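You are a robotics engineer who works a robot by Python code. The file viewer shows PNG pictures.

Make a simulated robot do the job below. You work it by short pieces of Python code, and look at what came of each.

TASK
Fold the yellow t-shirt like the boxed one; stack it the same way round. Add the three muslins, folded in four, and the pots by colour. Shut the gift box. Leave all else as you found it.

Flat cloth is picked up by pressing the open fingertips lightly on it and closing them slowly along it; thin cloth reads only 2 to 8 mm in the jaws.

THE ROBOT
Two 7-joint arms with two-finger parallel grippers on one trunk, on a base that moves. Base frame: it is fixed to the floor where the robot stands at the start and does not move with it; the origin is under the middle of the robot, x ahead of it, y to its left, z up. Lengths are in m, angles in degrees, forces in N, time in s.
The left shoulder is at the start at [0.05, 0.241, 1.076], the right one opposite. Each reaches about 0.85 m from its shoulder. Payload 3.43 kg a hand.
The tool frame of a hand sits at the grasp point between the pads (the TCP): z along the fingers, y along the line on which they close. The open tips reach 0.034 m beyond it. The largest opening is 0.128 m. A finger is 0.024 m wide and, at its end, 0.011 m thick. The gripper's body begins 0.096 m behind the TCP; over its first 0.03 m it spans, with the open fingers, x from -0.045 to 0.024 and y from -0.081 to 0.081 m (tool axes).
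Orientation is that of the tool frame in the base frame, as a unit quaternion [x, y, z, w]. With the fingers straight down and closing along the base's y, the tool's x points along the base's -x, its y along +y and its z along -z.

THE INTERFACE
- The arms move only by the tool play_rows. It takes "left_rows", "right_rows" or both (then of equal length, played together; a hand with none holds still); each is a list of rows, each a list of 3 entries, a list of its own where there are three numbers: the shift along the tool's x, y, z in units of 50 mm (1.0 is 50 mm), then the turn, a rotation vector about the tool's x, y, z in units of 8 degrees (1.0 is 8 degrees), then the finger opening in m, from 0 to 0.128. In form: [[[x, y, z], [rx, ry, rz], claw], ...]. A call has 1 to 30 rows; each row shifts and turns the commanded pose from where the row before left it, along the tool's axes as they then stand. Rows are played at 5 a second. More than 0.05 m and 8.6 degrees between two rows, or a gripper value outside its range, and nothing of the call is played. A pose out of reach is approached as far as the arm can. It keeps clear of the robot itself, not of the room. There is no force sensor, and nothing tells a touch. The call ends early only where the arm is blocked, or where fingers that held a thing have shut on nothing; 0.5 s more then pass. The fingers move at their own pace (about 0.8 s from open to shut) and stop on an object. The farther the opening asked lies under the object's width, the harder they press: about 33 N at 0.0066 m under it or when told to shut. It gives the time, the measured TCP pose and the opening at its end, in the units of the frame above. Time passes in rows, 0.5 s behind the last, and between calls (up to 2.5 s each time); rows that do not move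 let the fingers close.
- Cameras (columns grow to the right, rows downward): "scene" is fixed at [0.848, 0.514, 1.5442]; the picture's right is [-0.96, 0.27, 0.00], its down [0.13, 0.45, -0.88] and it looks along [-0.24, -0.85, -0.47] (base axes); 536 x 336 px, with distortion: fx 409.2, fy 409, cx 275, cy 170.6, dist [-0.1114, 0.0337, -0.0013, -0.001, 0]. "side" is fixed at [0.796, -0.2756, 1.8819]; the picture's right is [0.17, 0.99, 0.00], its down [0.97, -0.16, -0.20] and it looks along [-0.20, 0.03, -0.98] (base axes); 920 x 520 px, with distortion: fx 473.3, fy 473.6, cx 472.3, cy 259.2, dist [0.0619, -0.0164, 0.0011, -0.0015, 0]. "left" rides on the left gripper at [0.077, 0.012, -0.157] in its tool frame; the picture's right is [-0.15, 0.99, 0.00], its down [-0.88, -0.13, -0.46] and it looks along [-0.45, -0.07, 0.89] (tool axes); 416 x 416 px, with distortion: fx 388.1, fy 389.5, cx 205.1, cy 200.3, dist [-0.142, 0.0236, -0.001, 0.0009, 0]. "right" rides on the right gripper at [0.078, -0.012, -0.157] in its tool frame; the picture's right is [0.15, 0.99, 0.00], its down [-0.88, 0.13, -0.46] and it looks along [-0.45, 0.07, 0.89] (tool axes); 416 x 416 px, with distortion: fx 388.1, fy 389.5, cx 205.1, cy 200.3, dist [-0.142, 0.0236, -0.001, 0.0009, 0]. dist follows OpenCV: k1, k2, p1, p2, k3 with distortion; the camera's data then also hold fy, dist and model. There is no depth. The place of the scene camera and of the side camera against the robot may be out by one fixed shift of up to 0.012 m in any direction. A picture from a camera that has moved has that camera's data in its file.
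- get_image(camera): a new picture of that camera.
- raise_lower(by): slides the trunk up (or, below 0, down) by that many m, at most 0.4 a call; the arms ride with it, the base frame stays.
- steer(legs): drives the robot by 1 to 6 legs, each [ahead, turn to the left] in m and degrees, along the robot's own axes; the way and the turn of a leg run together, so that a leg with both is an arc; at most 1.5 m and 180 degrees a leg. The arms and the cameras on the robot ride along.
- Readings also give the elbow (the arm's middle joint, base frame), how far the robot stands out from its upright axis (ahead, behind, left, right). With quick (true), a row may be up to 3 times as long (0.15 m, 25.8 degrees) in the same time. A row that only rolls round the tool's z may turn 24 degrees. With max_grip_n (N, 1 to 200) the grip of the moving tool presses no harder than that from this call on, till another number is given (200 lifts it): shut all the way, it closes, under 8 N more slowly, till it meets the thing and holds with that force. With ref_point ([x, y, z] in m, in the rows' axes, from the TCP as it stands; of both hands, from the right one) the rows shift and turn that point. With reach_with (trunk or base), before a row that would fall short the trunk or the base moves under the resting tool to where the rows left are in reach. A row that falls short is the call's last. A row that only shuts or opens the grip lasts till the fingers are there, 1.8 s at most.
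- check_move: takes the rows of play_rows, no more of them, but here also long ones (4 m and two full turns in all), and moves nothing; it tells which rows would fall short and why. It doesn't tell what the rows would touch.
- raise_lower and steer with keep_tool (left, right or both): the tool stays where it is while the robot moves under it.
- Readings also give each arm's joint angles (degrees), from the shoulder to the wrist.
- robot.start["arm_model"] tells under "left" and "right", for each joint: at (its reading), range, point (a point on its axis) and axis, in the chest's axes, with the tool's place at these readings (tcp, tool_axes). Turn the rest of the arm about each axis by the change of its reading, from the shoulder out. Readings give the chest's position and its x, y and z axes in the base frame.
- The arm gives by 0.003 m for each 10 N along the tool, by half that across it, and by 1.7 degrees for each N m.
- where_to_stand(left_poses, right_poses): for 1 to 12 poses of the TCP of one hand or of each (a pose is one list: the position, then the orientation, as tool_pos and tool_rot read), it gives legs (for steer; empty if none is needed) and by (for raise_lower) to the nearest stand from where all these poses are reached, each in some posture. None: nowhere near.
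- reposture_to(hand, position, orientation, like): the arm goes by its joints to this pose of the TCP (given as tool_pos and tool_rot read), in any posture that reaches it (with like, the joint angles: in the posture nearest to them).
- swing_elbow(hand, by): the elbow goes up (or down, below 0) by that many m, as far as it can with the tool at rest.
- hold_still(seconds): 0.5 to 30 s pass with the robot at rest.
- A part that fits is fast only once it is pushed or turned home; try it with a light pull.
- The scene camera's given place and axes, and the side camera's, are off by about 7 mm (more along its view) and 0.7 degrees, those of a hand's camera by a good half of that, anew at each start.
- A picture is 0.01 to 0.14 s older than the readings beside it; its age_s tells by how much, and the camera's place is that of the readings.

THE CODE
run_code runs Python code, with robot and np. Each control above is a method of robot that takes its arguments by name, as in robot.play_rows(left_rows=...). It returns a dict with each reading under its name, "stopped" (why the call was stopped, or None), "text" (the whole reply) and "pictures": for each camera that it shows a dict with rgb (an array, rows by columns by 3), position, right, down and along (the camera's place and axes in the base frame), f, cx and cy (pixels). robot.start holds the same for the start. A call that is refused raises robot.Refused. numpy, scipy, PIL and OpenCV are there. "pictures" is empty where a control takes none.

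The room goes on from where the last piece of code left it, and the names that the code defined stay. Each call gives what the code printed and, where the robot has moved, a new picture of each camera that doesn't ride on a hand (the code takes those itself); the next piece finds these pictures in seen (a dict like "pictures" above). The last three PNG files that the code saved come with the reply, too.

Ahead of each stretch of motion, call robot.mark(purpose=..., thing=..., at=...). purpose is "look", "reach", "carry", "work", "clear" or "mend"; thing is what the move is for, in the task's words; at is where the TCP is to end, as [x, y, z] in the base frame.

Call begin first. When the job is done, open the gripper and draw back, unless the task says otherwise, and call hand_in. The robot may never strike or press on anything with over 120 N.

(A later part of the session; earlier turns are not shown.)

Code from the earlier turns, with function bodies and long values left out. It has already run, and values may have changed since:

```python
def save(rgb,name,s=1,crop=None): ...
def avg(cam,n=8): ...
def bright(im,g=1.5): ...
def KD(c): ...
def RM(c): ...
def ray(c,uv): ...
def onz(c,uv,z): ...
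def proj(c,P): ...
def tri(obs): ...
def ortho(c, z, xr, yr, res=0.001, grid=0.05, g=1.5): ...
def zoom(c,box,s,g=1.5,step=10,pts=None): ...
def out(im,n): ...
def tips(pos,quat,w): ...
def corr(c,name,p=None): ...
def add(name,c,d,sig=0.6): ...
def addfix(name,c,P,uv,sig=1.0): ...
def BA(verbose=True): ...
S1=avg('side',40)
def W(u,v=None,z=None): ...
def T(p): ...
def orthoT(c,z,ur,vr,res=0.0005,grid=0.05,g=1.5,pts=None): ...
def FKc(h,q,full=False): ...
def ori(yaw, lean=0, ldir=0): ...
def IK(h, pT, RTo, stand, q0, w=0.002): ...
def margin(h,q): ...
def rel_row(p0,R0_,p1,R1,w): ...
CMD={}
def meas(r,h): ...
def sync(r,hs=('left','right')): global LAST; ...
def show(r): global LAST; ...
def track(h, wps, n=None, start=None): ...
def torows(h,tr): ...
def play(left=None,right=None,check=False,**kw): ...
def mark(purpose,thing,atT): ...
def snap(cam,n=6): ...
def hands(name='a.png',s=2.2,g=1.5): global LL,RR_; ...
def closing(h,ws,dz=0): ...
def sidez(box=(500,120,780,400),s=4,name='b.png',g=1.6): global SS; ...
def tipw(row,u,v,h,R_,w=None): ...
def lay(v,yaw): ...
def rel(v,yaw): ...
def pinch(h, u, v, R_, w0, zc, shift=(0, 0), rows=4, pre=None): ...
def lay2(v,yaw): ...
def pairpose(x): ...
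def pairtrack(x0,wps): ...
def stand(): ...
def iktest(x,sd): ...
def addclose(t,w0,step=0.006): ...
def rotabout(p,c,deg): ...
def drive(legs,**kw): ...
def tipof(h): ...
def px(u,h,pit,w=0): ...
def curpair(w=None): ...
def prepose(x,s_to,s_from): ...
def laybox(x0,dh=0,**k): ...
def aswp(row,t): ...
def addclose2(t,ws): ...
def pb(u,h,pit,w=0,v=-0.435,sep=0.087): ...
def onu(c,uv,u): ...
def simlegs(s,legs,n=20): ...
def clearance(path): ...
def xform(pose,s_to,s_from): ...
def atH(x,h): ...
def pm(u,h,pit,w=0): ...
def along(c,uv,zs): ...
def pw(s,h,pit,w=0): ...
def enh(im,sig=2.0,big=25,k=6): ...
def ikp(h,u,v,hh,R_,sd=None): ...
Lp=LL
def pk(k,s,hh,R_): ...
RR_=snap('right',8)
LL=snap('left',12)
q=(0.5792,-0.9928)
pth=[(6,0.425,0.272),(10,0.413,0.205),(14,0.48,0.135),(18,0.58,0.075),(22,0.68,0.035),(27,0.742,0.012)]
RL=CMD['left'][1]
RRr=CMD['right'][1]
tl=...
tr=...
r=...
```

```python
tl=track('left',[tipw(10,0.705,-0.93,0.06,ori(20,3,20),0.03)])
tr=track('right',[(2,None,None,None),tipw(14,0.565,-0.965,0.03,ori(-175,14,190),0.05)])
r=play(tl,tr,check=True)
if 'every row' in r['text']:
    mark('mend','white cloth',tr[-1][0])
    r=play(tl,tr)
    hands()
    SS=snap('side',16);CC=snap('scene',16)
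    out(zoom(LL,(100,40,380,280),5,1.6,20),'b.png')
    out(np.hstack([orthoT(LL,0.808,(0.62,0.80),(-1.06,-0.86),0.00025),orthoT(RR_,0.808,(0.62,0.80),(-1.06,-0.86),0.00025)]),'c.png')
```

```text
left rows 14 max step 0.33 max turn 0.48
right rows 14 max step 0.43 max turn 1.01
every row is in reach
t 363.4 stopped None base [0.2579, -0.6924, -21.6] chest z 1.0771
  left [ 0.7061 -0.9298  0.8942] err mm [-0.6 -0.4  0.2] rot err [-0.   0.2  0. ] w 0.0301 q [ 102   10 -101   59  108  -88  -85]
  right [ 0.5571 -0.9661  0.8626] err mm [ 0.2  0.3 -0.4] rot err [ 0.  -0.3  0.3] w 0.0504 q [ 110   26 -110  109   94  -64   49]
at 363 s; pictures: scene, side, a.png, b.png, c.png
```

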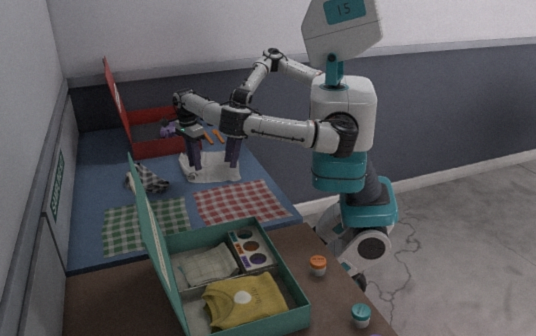

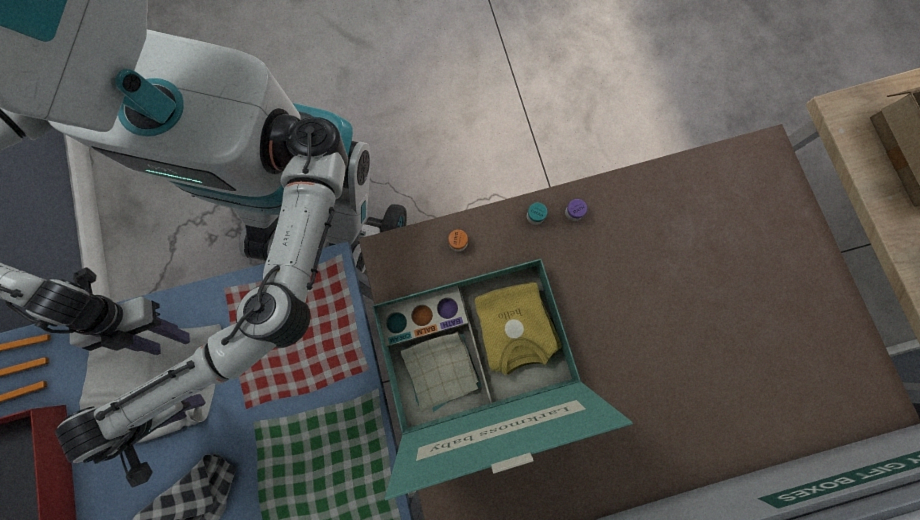

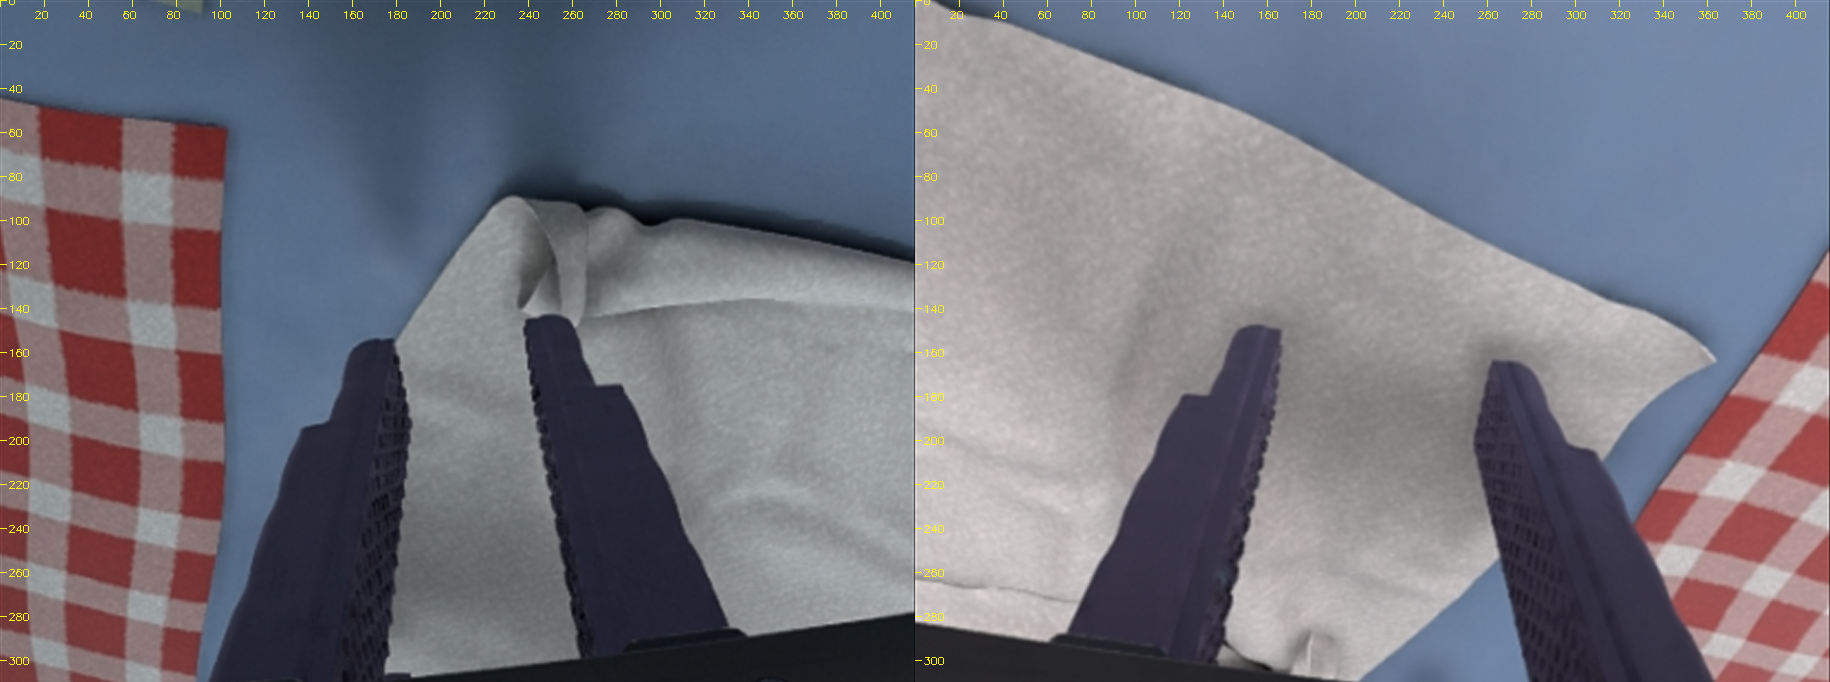

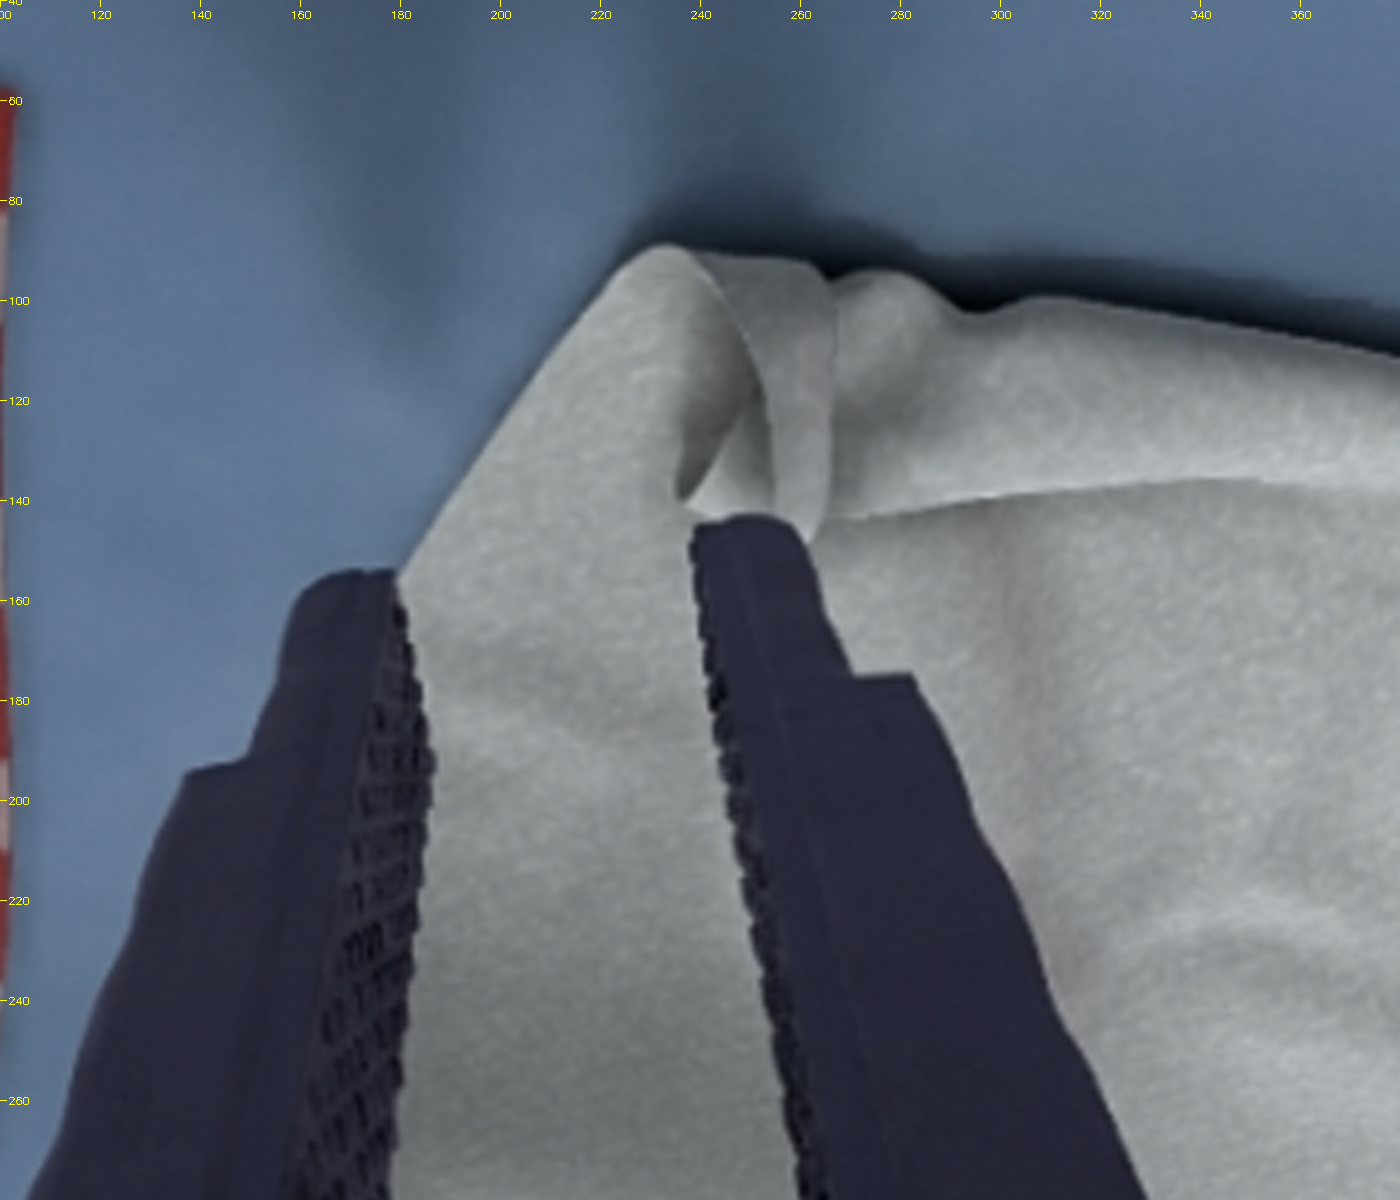

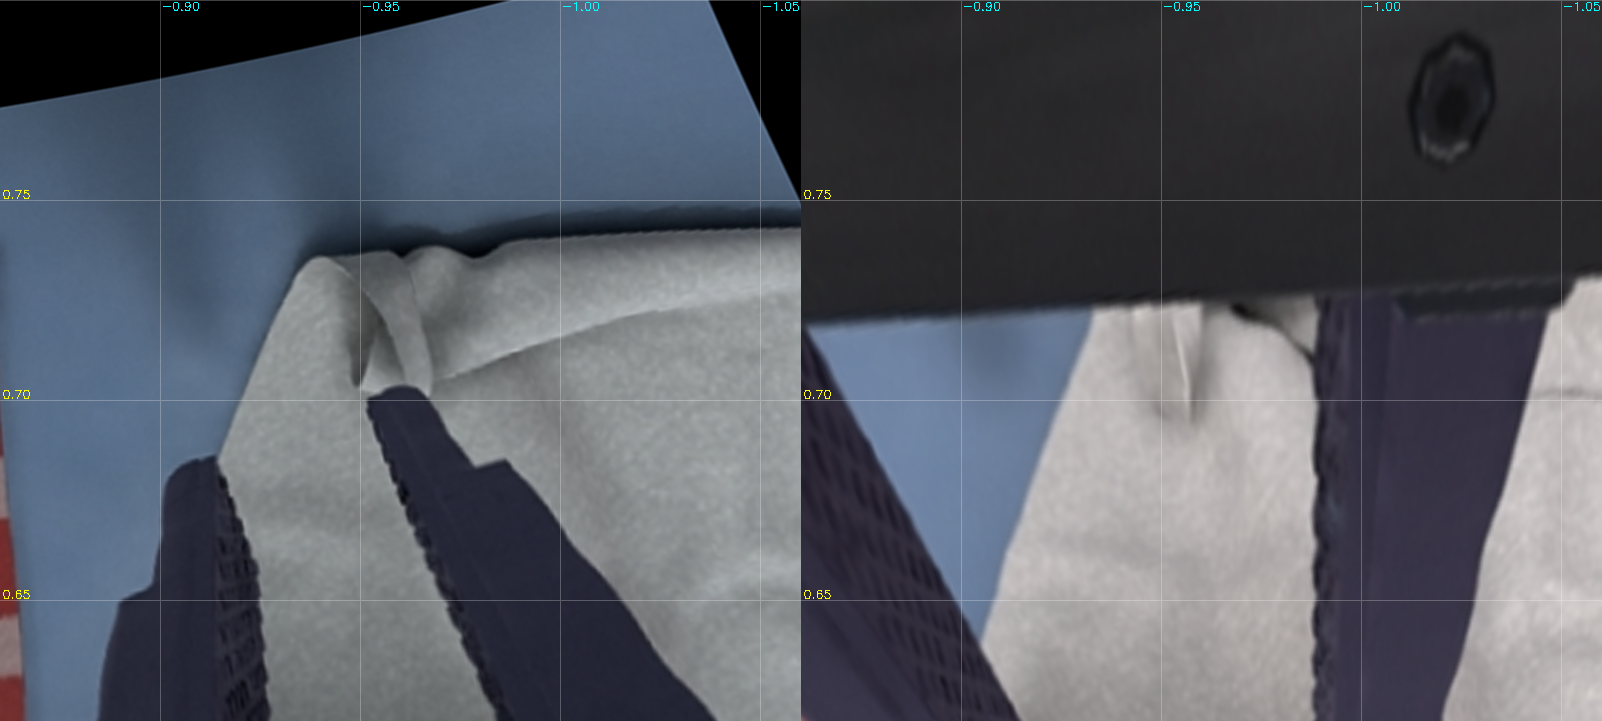

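```python
tr=track('right',[tipw(5,0.568,-0.965,0.0005,ori(-184,10,180),0.05),tipw(7,0.568,-0.965,0.0003,ori(-184,10,180),0.05),tipw(19,0.508,-0.974,0.0003,ori(-174,10,186),0.05)])
tl=track('left',[tipw(5,0.682,-0.962,0.008,ori(5,2,0),0.016),tipw(7,0.682,-0.962,0.003,ori(5,2,0),0.016),tipw(14,0.70,-0.956,0.0028,ori(8,2,0),0.016),tipw(24,0.762,-0.925,0.0025,ori(15,2,0),0.016),tipw(27,0.77,-0.92,0.03,ori(15,2,0),0.016)])
r=play(tl,tr,check=True)
if 'every row' in r['text']:
    mark('mend','white cloth',tr[-1][0])
    r=play(tl,tr)
    hands()
    SS=snap('side',12);CC=snap('scene',12)
    out(np.hstack([orthoT(SS,0.802,(0.42,0.86),(-1.22,-0.82),0.0005),orthoT(CC,0.802,(0.42,0.86),(-1.22,-0.82),0.0005)]),'c.png')
```

```text
left rows 27 max step 0.38 max turn 0.56
right rows 27 max step 0.17 max turn 0.37
every row is in reach
t 369.3 stopped None base [0.2579, -0.6924, -21.6] chest z 1.077
  left [ 0.7704 -0.9201  0.8647] err mm [-0.7 -0.1  0.7] rot err [-0.  -0.  -0.1] w 0.0157 q [  96    5 -101   39  104  -89 -104]
  right [ 0.5035 -0.9737  0.8364] err mm [1.4 0.9 2.6] rot err [-0.  -0.1 -0.3] w 0.0504 q [ 110   29 -113  118   91  -64   53]
at 369 s; pictures: scene, side, a.png, c.png
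```

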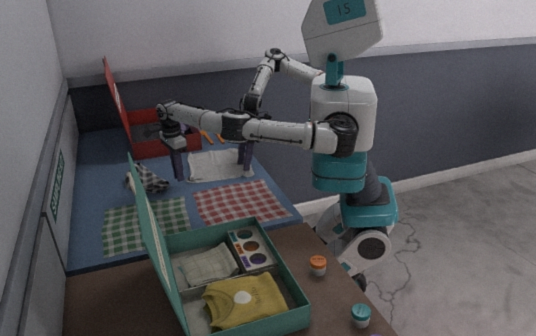

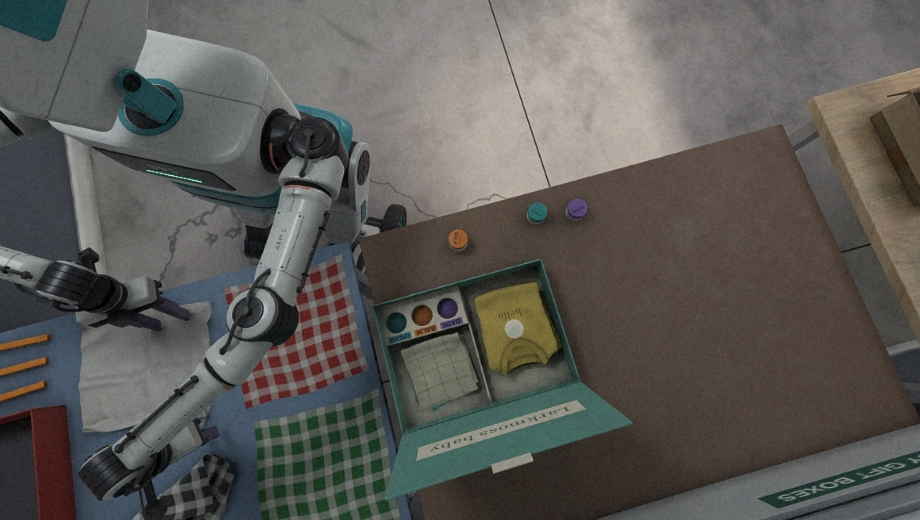

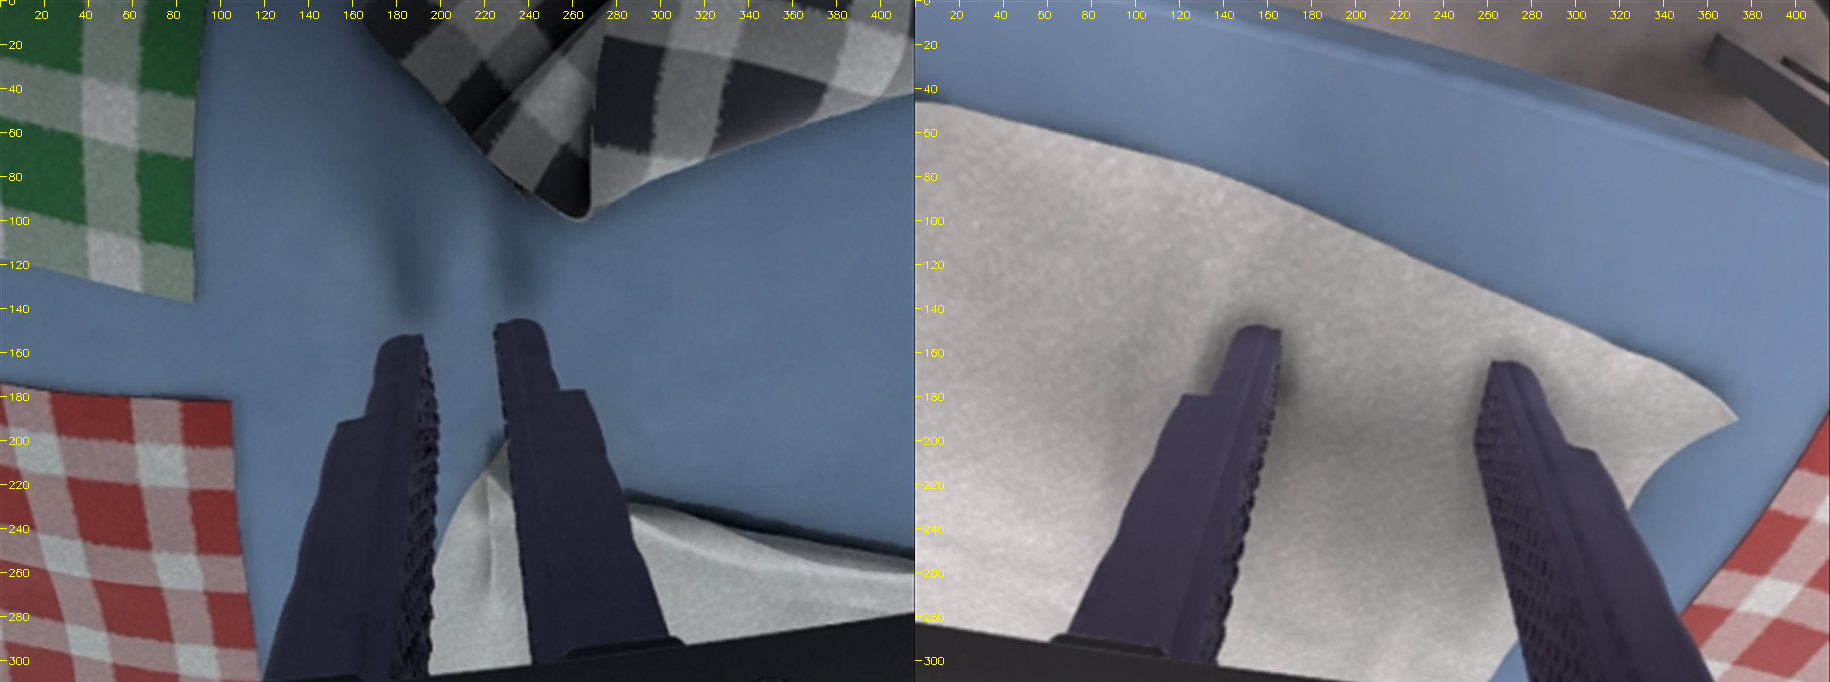

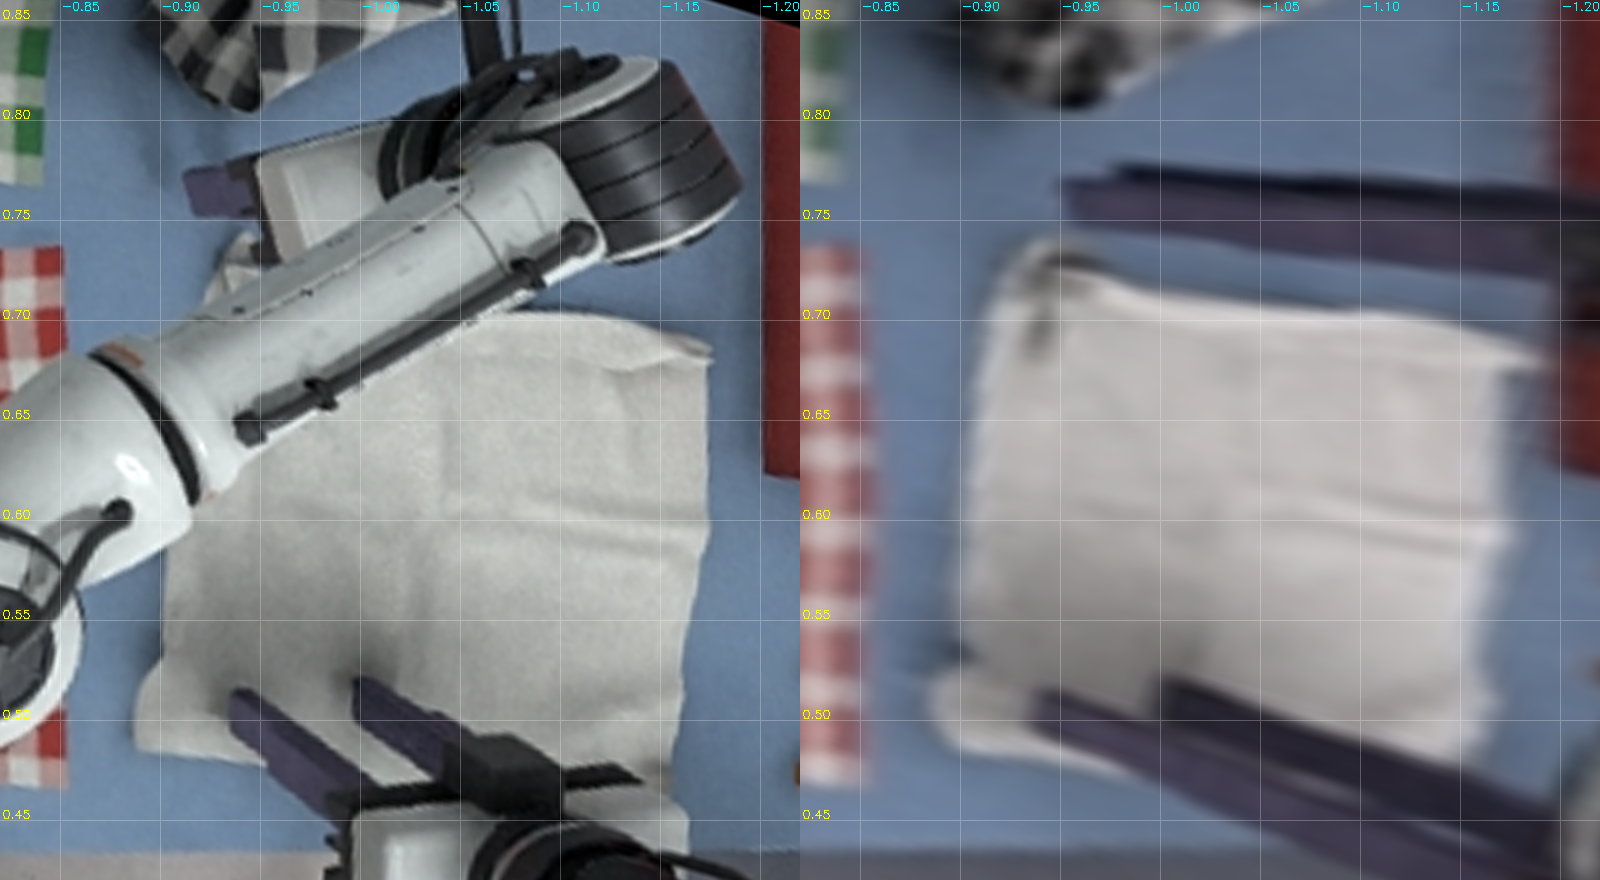

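```python
tr=track('right',[tipw(3,0.512,-0.985,0.03,ori(-172,10,186),0.04),tipw(11,0.61,-1.105,0.04,ori(-115,9,195),0.005),tipw(16,0.655,-1.132,0.009,ori(-92,8,195),0.0),tipw(19,0.657,-1.132,0.0038,ori(-90,8,190),0.0),tipw(29,0.752,-1.146,0.0038,ori(-90,12,180),0.0),tipw(32,0.762,-1.146,0.035,ori(-90,13,180),0.0)])
tl=track('left',[(3,None,None,None),tipw(9,0.72,-0.955,0.05,ori(38,8,70),0.0),tipw(16,0.615,-1.02,0.015,ori(80,14,90),0.0),tipw(19,0.61,-1.025,0.0015,ori(85,14,90),0.0)])
r=play(tl,tr,check=True)
if 'every row' in r['text']:
    mark('mend','white cloth',tr[-1][0])
    r=play(tl[:19],tr[:19])
    r=play(None,tr[19:])
    hands()
    SS=snap('side',12);CC=snap('scene',12)
    out(np.hstack([orthoT(RR_,0.802,(0.42,0.86),(-1.22,-0.82),0.0005),orthoT(LL,0.802,(0.42,0.86),(-1.22,-0.82),0.0005)]),'c.png')
```

```text
left rows 32 max step 0.46 max turn 0.91
right rows 32 max step 0.5 max turn 1.15
right hand would fall short: row 15, 16 (row 15: the arm is stretched; short by 0.007 m and 0.0 degrees; no clear posture reaches the last pose from here; it does with the base 0.1 m ahead and 0.0 to the left; it does with the tool turned by [2.0, -15.0, 0.0] degrees about the base axes; with reach_with the robot looks for a place from which the rows are in reach)
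at 369 s; pictures: scene, side
```

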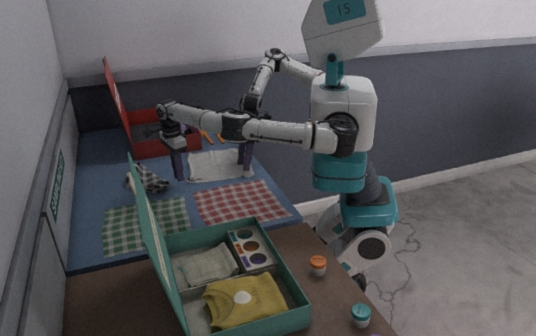

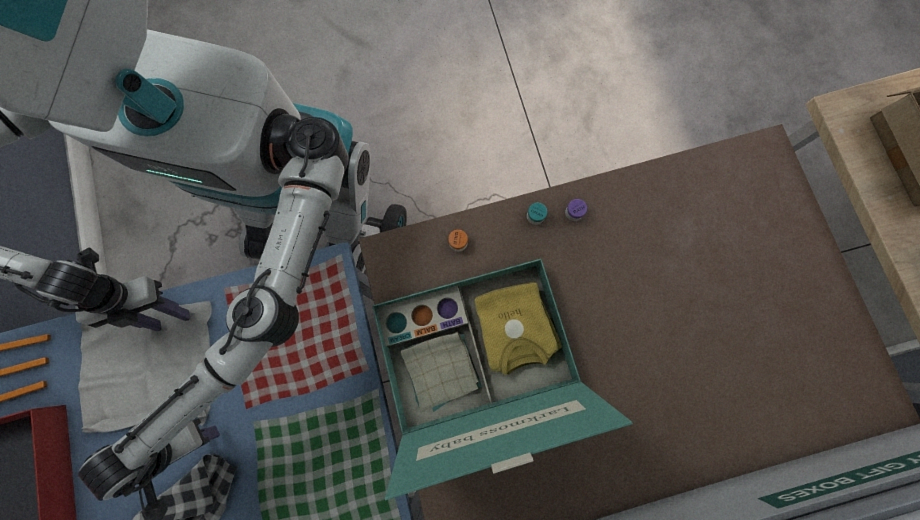

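```python
tr=track('right',[tipw(3,0.512,-0.985,0.03,ori(-170,10,186),0.04),tipw(12,0.61,-1.105,0.04,ori(-118,11,190),0.005),tipw(17,0.655,-1.132,0.011,ori(-94,13,190),0.0),tipw(20,0.657,-1.132,0.0048,ori(-90,14,185),0.0),tipw(30,0.752,-1.146,0.0058,ori(-90,20,175),0.0),tipw(33,0.762,-1.146,0.037,ori(-90,22,175),0.0)])
tl=track('left',[(3,None,None,None),tipw(9,0.72,-0.955,0.05,ori(38,8,70),0.0),tipw(17,0.615,-1.015,0.015,ori(80,16,85),0.0),tipw(20,0.61,-1.02,0.002,ori(85,16,85),0.0)])
r=play(tl,tr,check=True)
if 'every row' in r['text']:
    mark('mend','white cloth',tr[-1][0])
    r=play(tl[:20],tr[:20])
    r=play(None,tr[20:])
    hands()
    SS=snap('side',12);CC=snap('scene',12)
    out(np.hstack([orthoT(RR_,0.802,(0.42,0.86),(-1.22,-0.82),0.0005),orthoT(LL,0.802,(0.42,0.86),(-1.22,-0.82),0.0005)]),'c.png')
```

```text
left rows 33 max step 0.39 max turn 0.79
right rows 33 max step 0.43 max turn 0.88
every row is in reach
t 373.6 stopped None base [0.2578, -0.6924, -21.6] chest z 1.0763
  left [ 0.6102 -1.0105  0.8368] err mm [-0.6  0.1  2.1] rot err [ 0.1 -0.2 -0.3] w 0.0 q [ 100    8 -107   78  104  -61   -1]
  right [ 0.6491 -1.1317  0.8383] err mm [0.3 1.  0.5] rot err [ 0.2 -0.  -0. ] w 0.0 q [  98   28 -106   73   98  -67  -73]
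t 376.7 stopped None base [0.2579, -0.6924, -21.6] chest z 1.0763
  left [ 0.6102 -1.0107  0.8368] err mm [-0.6 -0.1  2.1] rot err [ 0.1 -0.2 -0.3] w 0.0 q [ 100    8 -107   78  104  -61   -1]
  right [ 0.7492 -1.1444  0.8683] err mm [-0.1  0.5 -0.2] rot err [-0.1 -0.1  0.2] w 0.0 q [  96   12 -104   46  100  -64  -85]
at 377 s; pictures: scene, side, a.png, c.png
```

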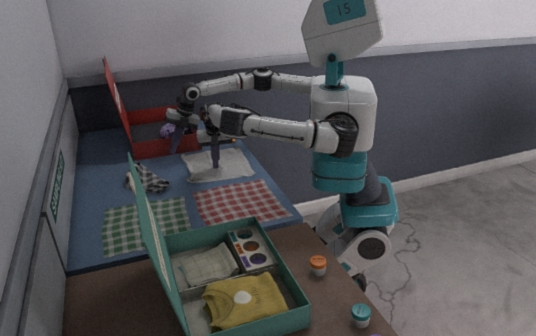

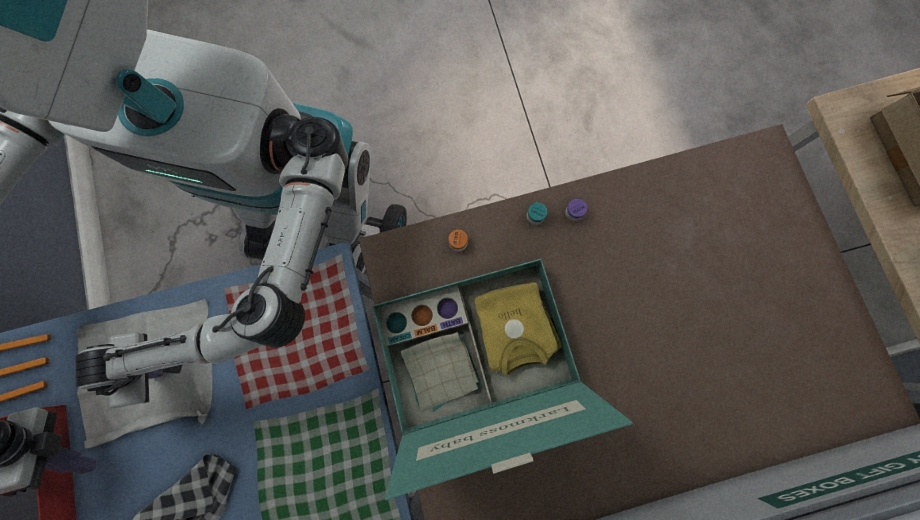

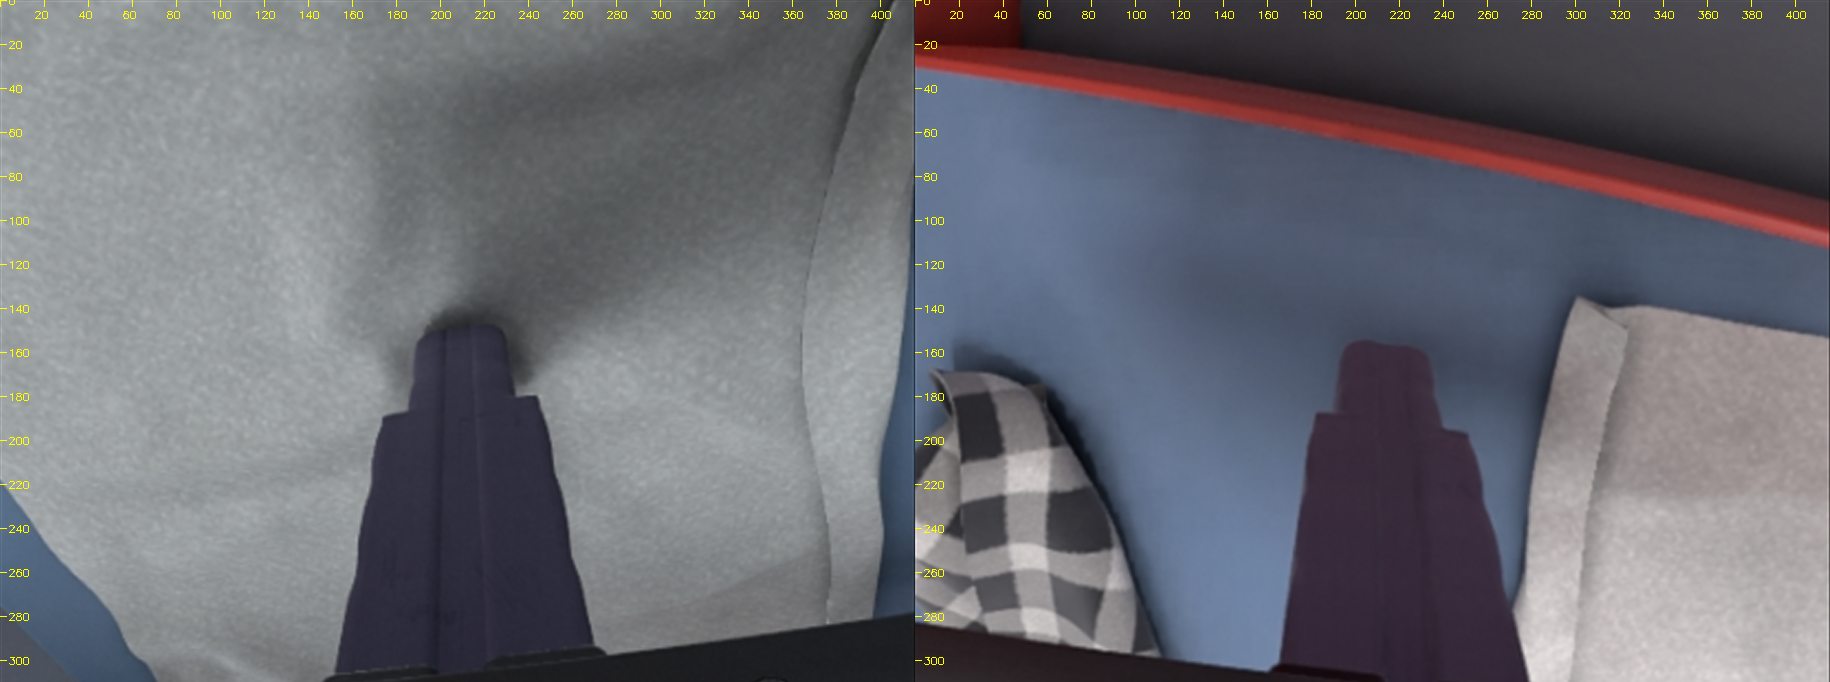

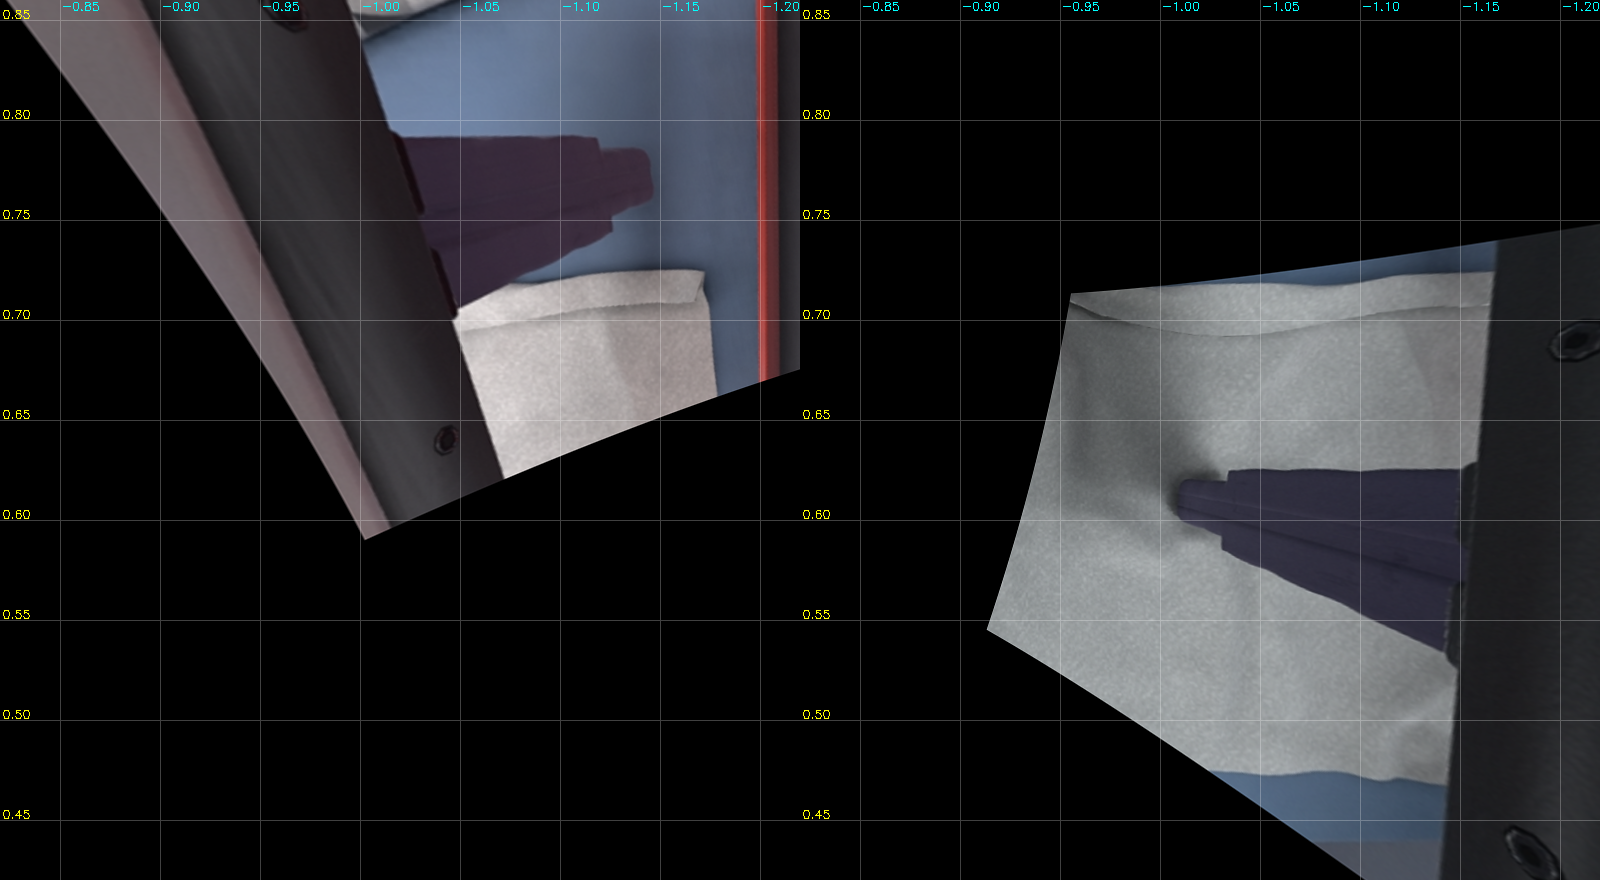

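```python
RL=CMD['left'][1]
tl=track('left',[tipw(5,0.626,-1.015,0.0025,RL,0.0),tipw(6,0.626,-1.015,0.006,RL,0.0),tipw(14,0.60,-0.97,0.15,ori(85,16,100),0.03)])
tr=track('right',[tipw(6,0.72,-1.17,0.14,ori(-108,23,165),0.03),tipw(16,0.655,-1.345,0.16,ori(-150,24,150),0.06)])
r=play(tl,tr,check=True)
if 'every row' in r['text']:
    mark('clear','white cloth',tl[-1][0])
    r=play(tl,tr)
    RR_=snap('right',16);SS=snap('side',12);LL=snap('left',8)
    out(zoom(RR_,(0,0,416,330),3.6,1.6,20),'a.png')
    out(np.hstack([orthoT(corr(S1,'side') if False else S1,0.802,(0.42,0.86),(-1.22,-0.82),0.0005),orthoT(SS,0.802,(0.42,0.86),(-1.22,-0.82),0.0005)]),'c.png')
    out(zoom(LL,(0,0,416,330),2.5,1.6,20),'b.png')
```

```text
left rows 16 max step 0.55 max turn 0.1
right rows 16 max step 0.53 max turn 0.69
every row is in reach
t 380.4 stopped None base [0.2579, -0.6924, -21.6] chest z 1.0767
  left [ 0.5982 -0.9607  0.9833] err mm [-0.1  0.   0.6] rot err [-0.3  0.2 -0.2] w 0.0304 q [116  17 -99  89 110 -74   4]
  right [ 0.6433 -1.338   0.9907] err mm [ 0.2  0.1 -0.4] rot err [ 0.2 -0.2  0.1] w 0.0598 q [ 109   32 -104   48   98  -75  -42]
at 380 s; pictures: scene, side, a.png, c.png, b.png
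```

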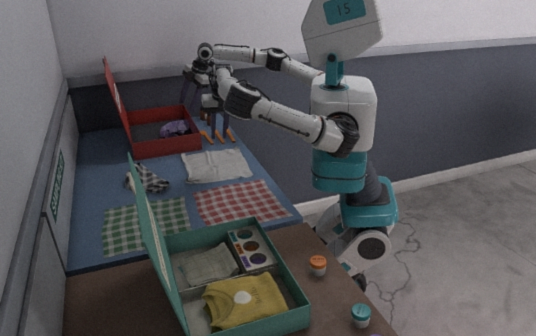

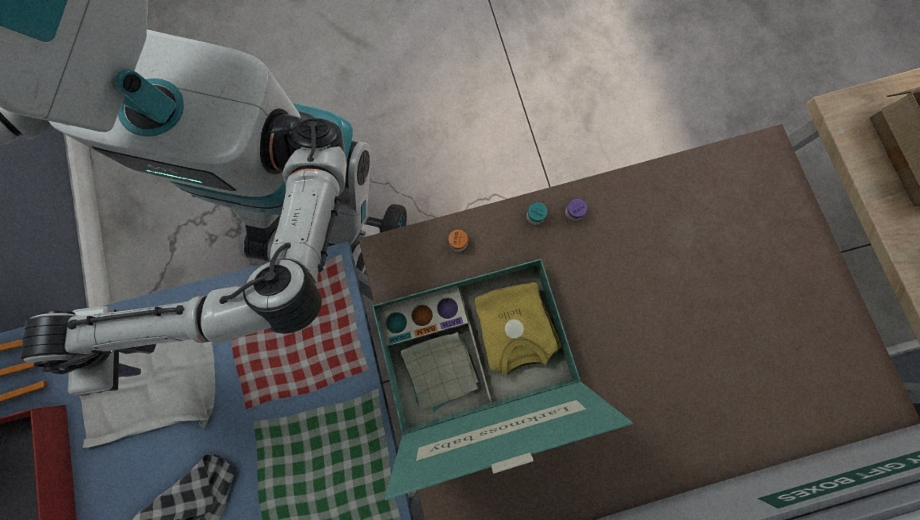

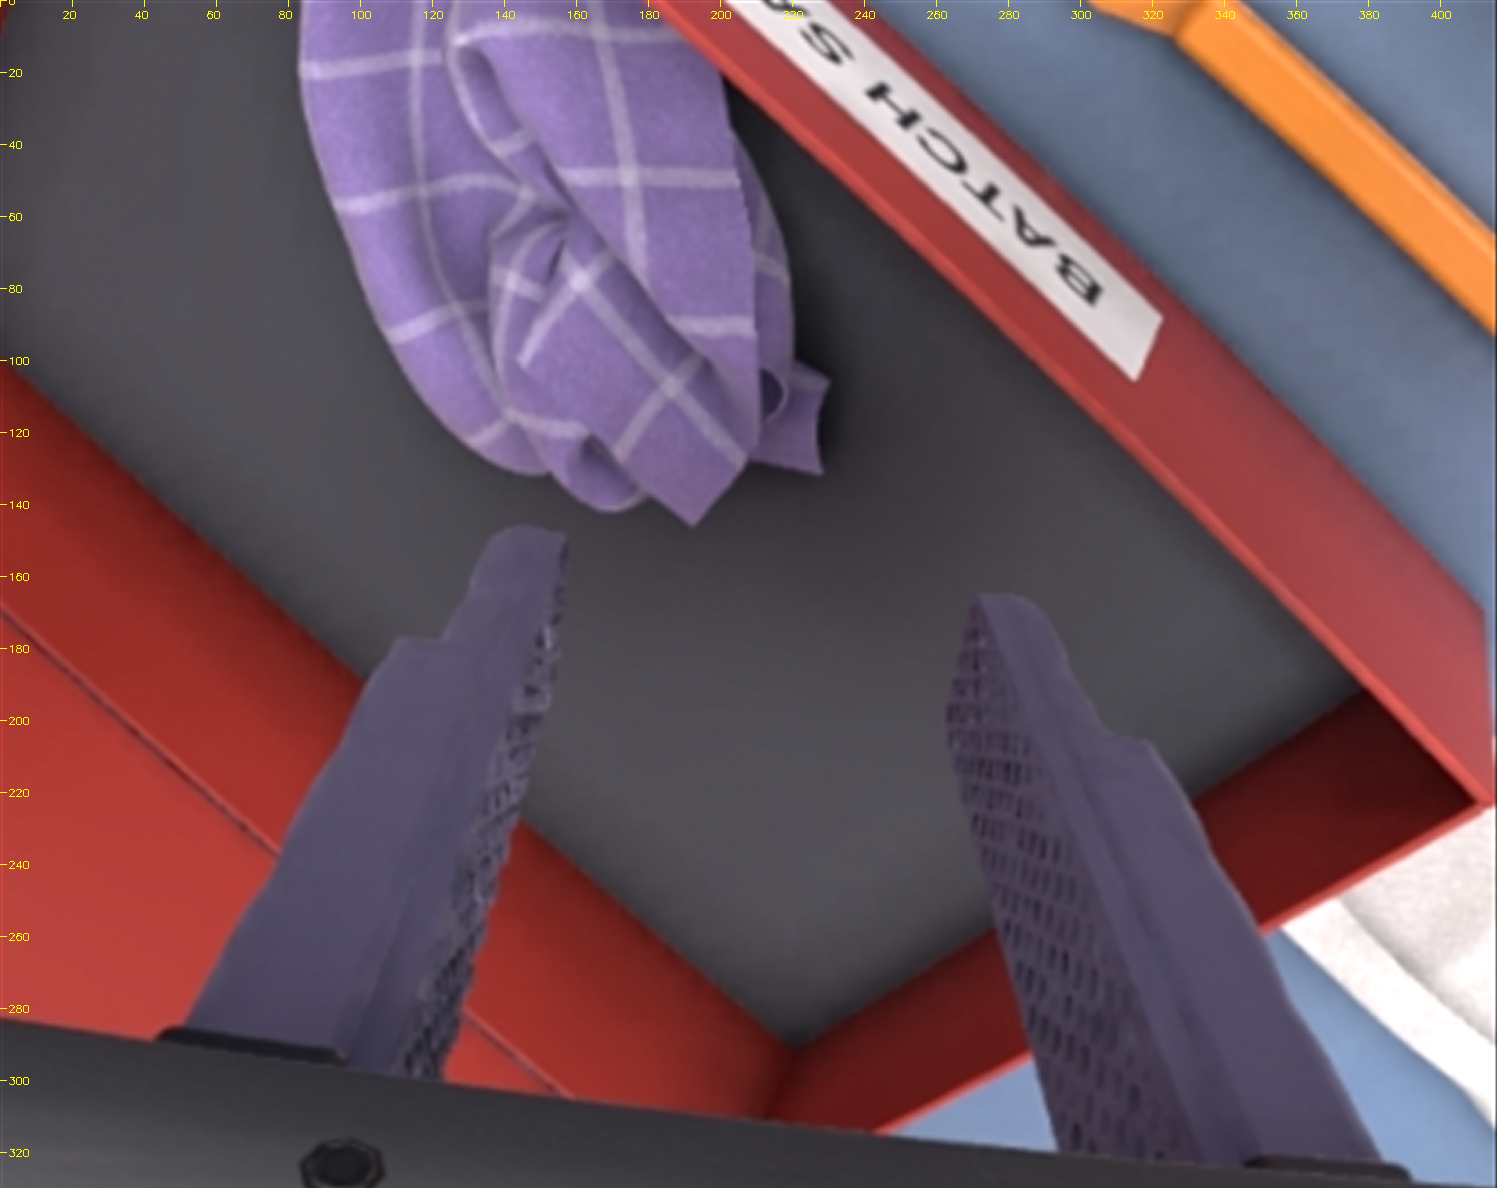

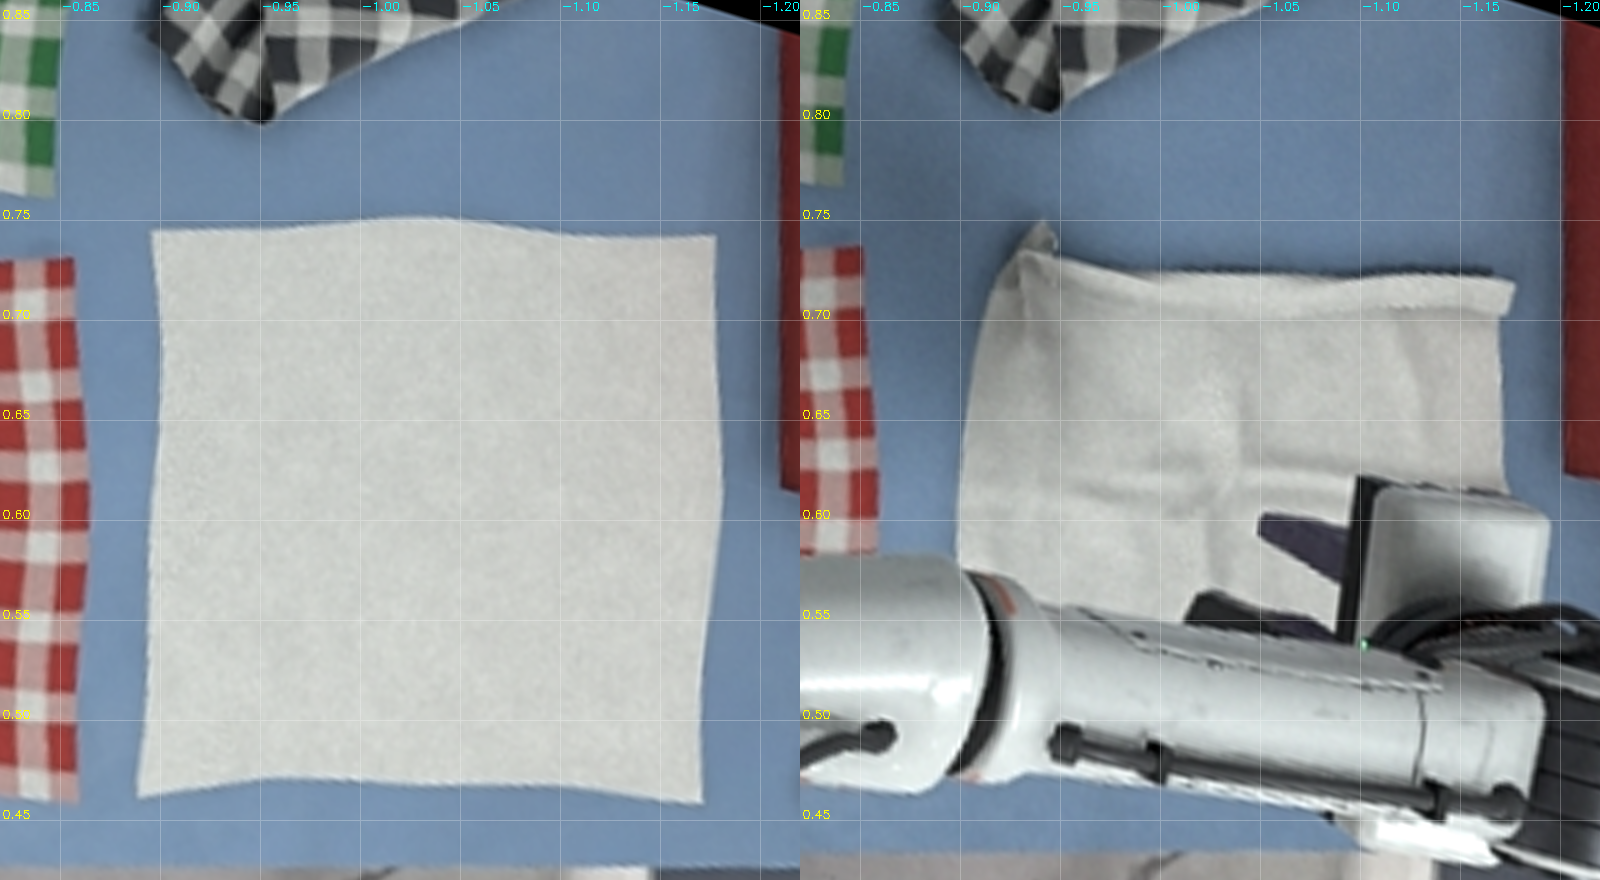

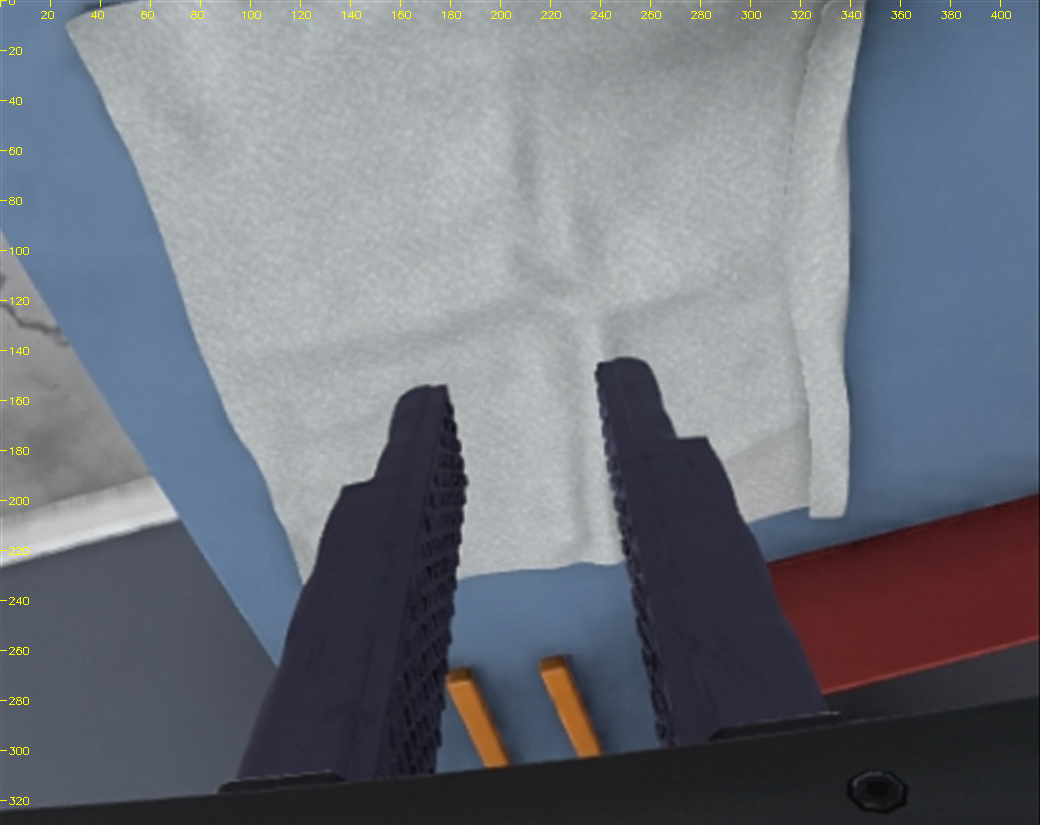

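```python
Rp=RR_
F=dict(C1=((240,121.3),(192.5,146)),C1a=((255.5,121),(171,127)),C1b=((245,140),(207,128)),X11=((256.5,136.5),(187,108.5)),X12=((274,137.5),(161,78)),C2=((223,139),(228.5,131.5)),C2a=((233,150),(230.5,106)),Y=((277.5,157),(175,49.5)),Yb=((262,164),(206,50)),E3=((309,124),(93,58)),E4=((315,141),(83,20)),E2=((299,111),(108,95)))
PP={}
for k,(a,b) in F.items():
    p,e=tri([(Lp,a),(Rp,b)]);PP[k]=T(p);print(k,PP[k].round(4),e)
for a,b in(('C1','C1a'),('C1','C1b'),('C1a','X11'),('X11','X12'),('C2','C2a'),('Y','Yb'),('E3','E4'),('E2','E3')): print(a,b,np.linalg.norm(PP[a]-PP[b]).round(4))
print(T(Lp['position']),T(Rp['position']))
print('floor corner',[T(onz(Rp,np.array([221,291.]),z)).round(3) for z in(0.803,0.806,0.81)], 'rim corner',T(onz(Rp,np.array([413,223.]),0.87)))
out(np.hstack([orthoT(Lp,0.83,(0.6,0.86),(-1.56,-1.30),0.0003,g=1.9),orthoT(Rp,0.83,(0.6,0.86),(-1.56,-1.30),0.0003,g=1.6)]),'c.png')
```

```text
C1 [ 0.7393 -1.3643  0.8361] [array([ 0.1, -0.1]), array([ 0.2, -0. ])]
C1a [ 0.7365 -1.3899  0.84  ] [array([ 0.3, -0.2]), array([ 0.6, -0.1])]
C1b [ 0.7121 -1.3656  0.8401] [array([-0.2,  0.2]), array([-0.5,  0.1])]
X11 [ 0.7133 -1.39    0.837 ] [array([-0.3,  0.3]), array([-0.7,  0.1])]
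X12 [ 0.7071 -1.4232  0.8384] [array([-0.2,  0.1]), array([-0.4,  0.1])]
C2 [ 0.7167 -1.3485  0.8119] [array([ 0., -0.]), array([ 0.1, -0. ])]
C2a [ 0.6971 -1.3637  0.8112] [array([-0.4,  0.5]), array([-1.1,  0.2])]
Y [ 0.6772 -1.4265  0.8391] [array([ 0.1, -0.1]), array([ 0.3, -0. ])]
Yb [ 0.6683 -1.4094  0.8208] [array([-0.1,  0.2]), array([-0.4,  0.1])]
E3 [ 0.7202 -1.474   0.8643] [array([-0.1,  0.1]), array([-0.2,  0. ])]
E4 [ 0.6944 -1.4912  0.8644] [array([ 2.7, -1.7]), array([ 6.2, -0.6])]
E2 [ 0.7405 -1.4491  0.8659] [array([-1.8,  1.3]), array([-3.7,  0.6])]
C1 C1a 0.026
C1 C1b 0.0275
C1a X11 0.0233
X11 X12 0.0339
C2 C2a 0.0248
Y Yb 0.0265
E3 E4 0.031
E2 E3 0.0322
[ 0.7665 -1.0175  1.2713] [ 0.5259 -1.3618  1.1253]
floor corner [array([ 0.906, -1.212,  0.803]), array([ 0.903, -1.213,  0.806]), array([ 0.898, -1.215,  0.81 ])] rim corner [ 0.6291 -1.2065  0.87  ]
at 380 s; pictures: c.png
```

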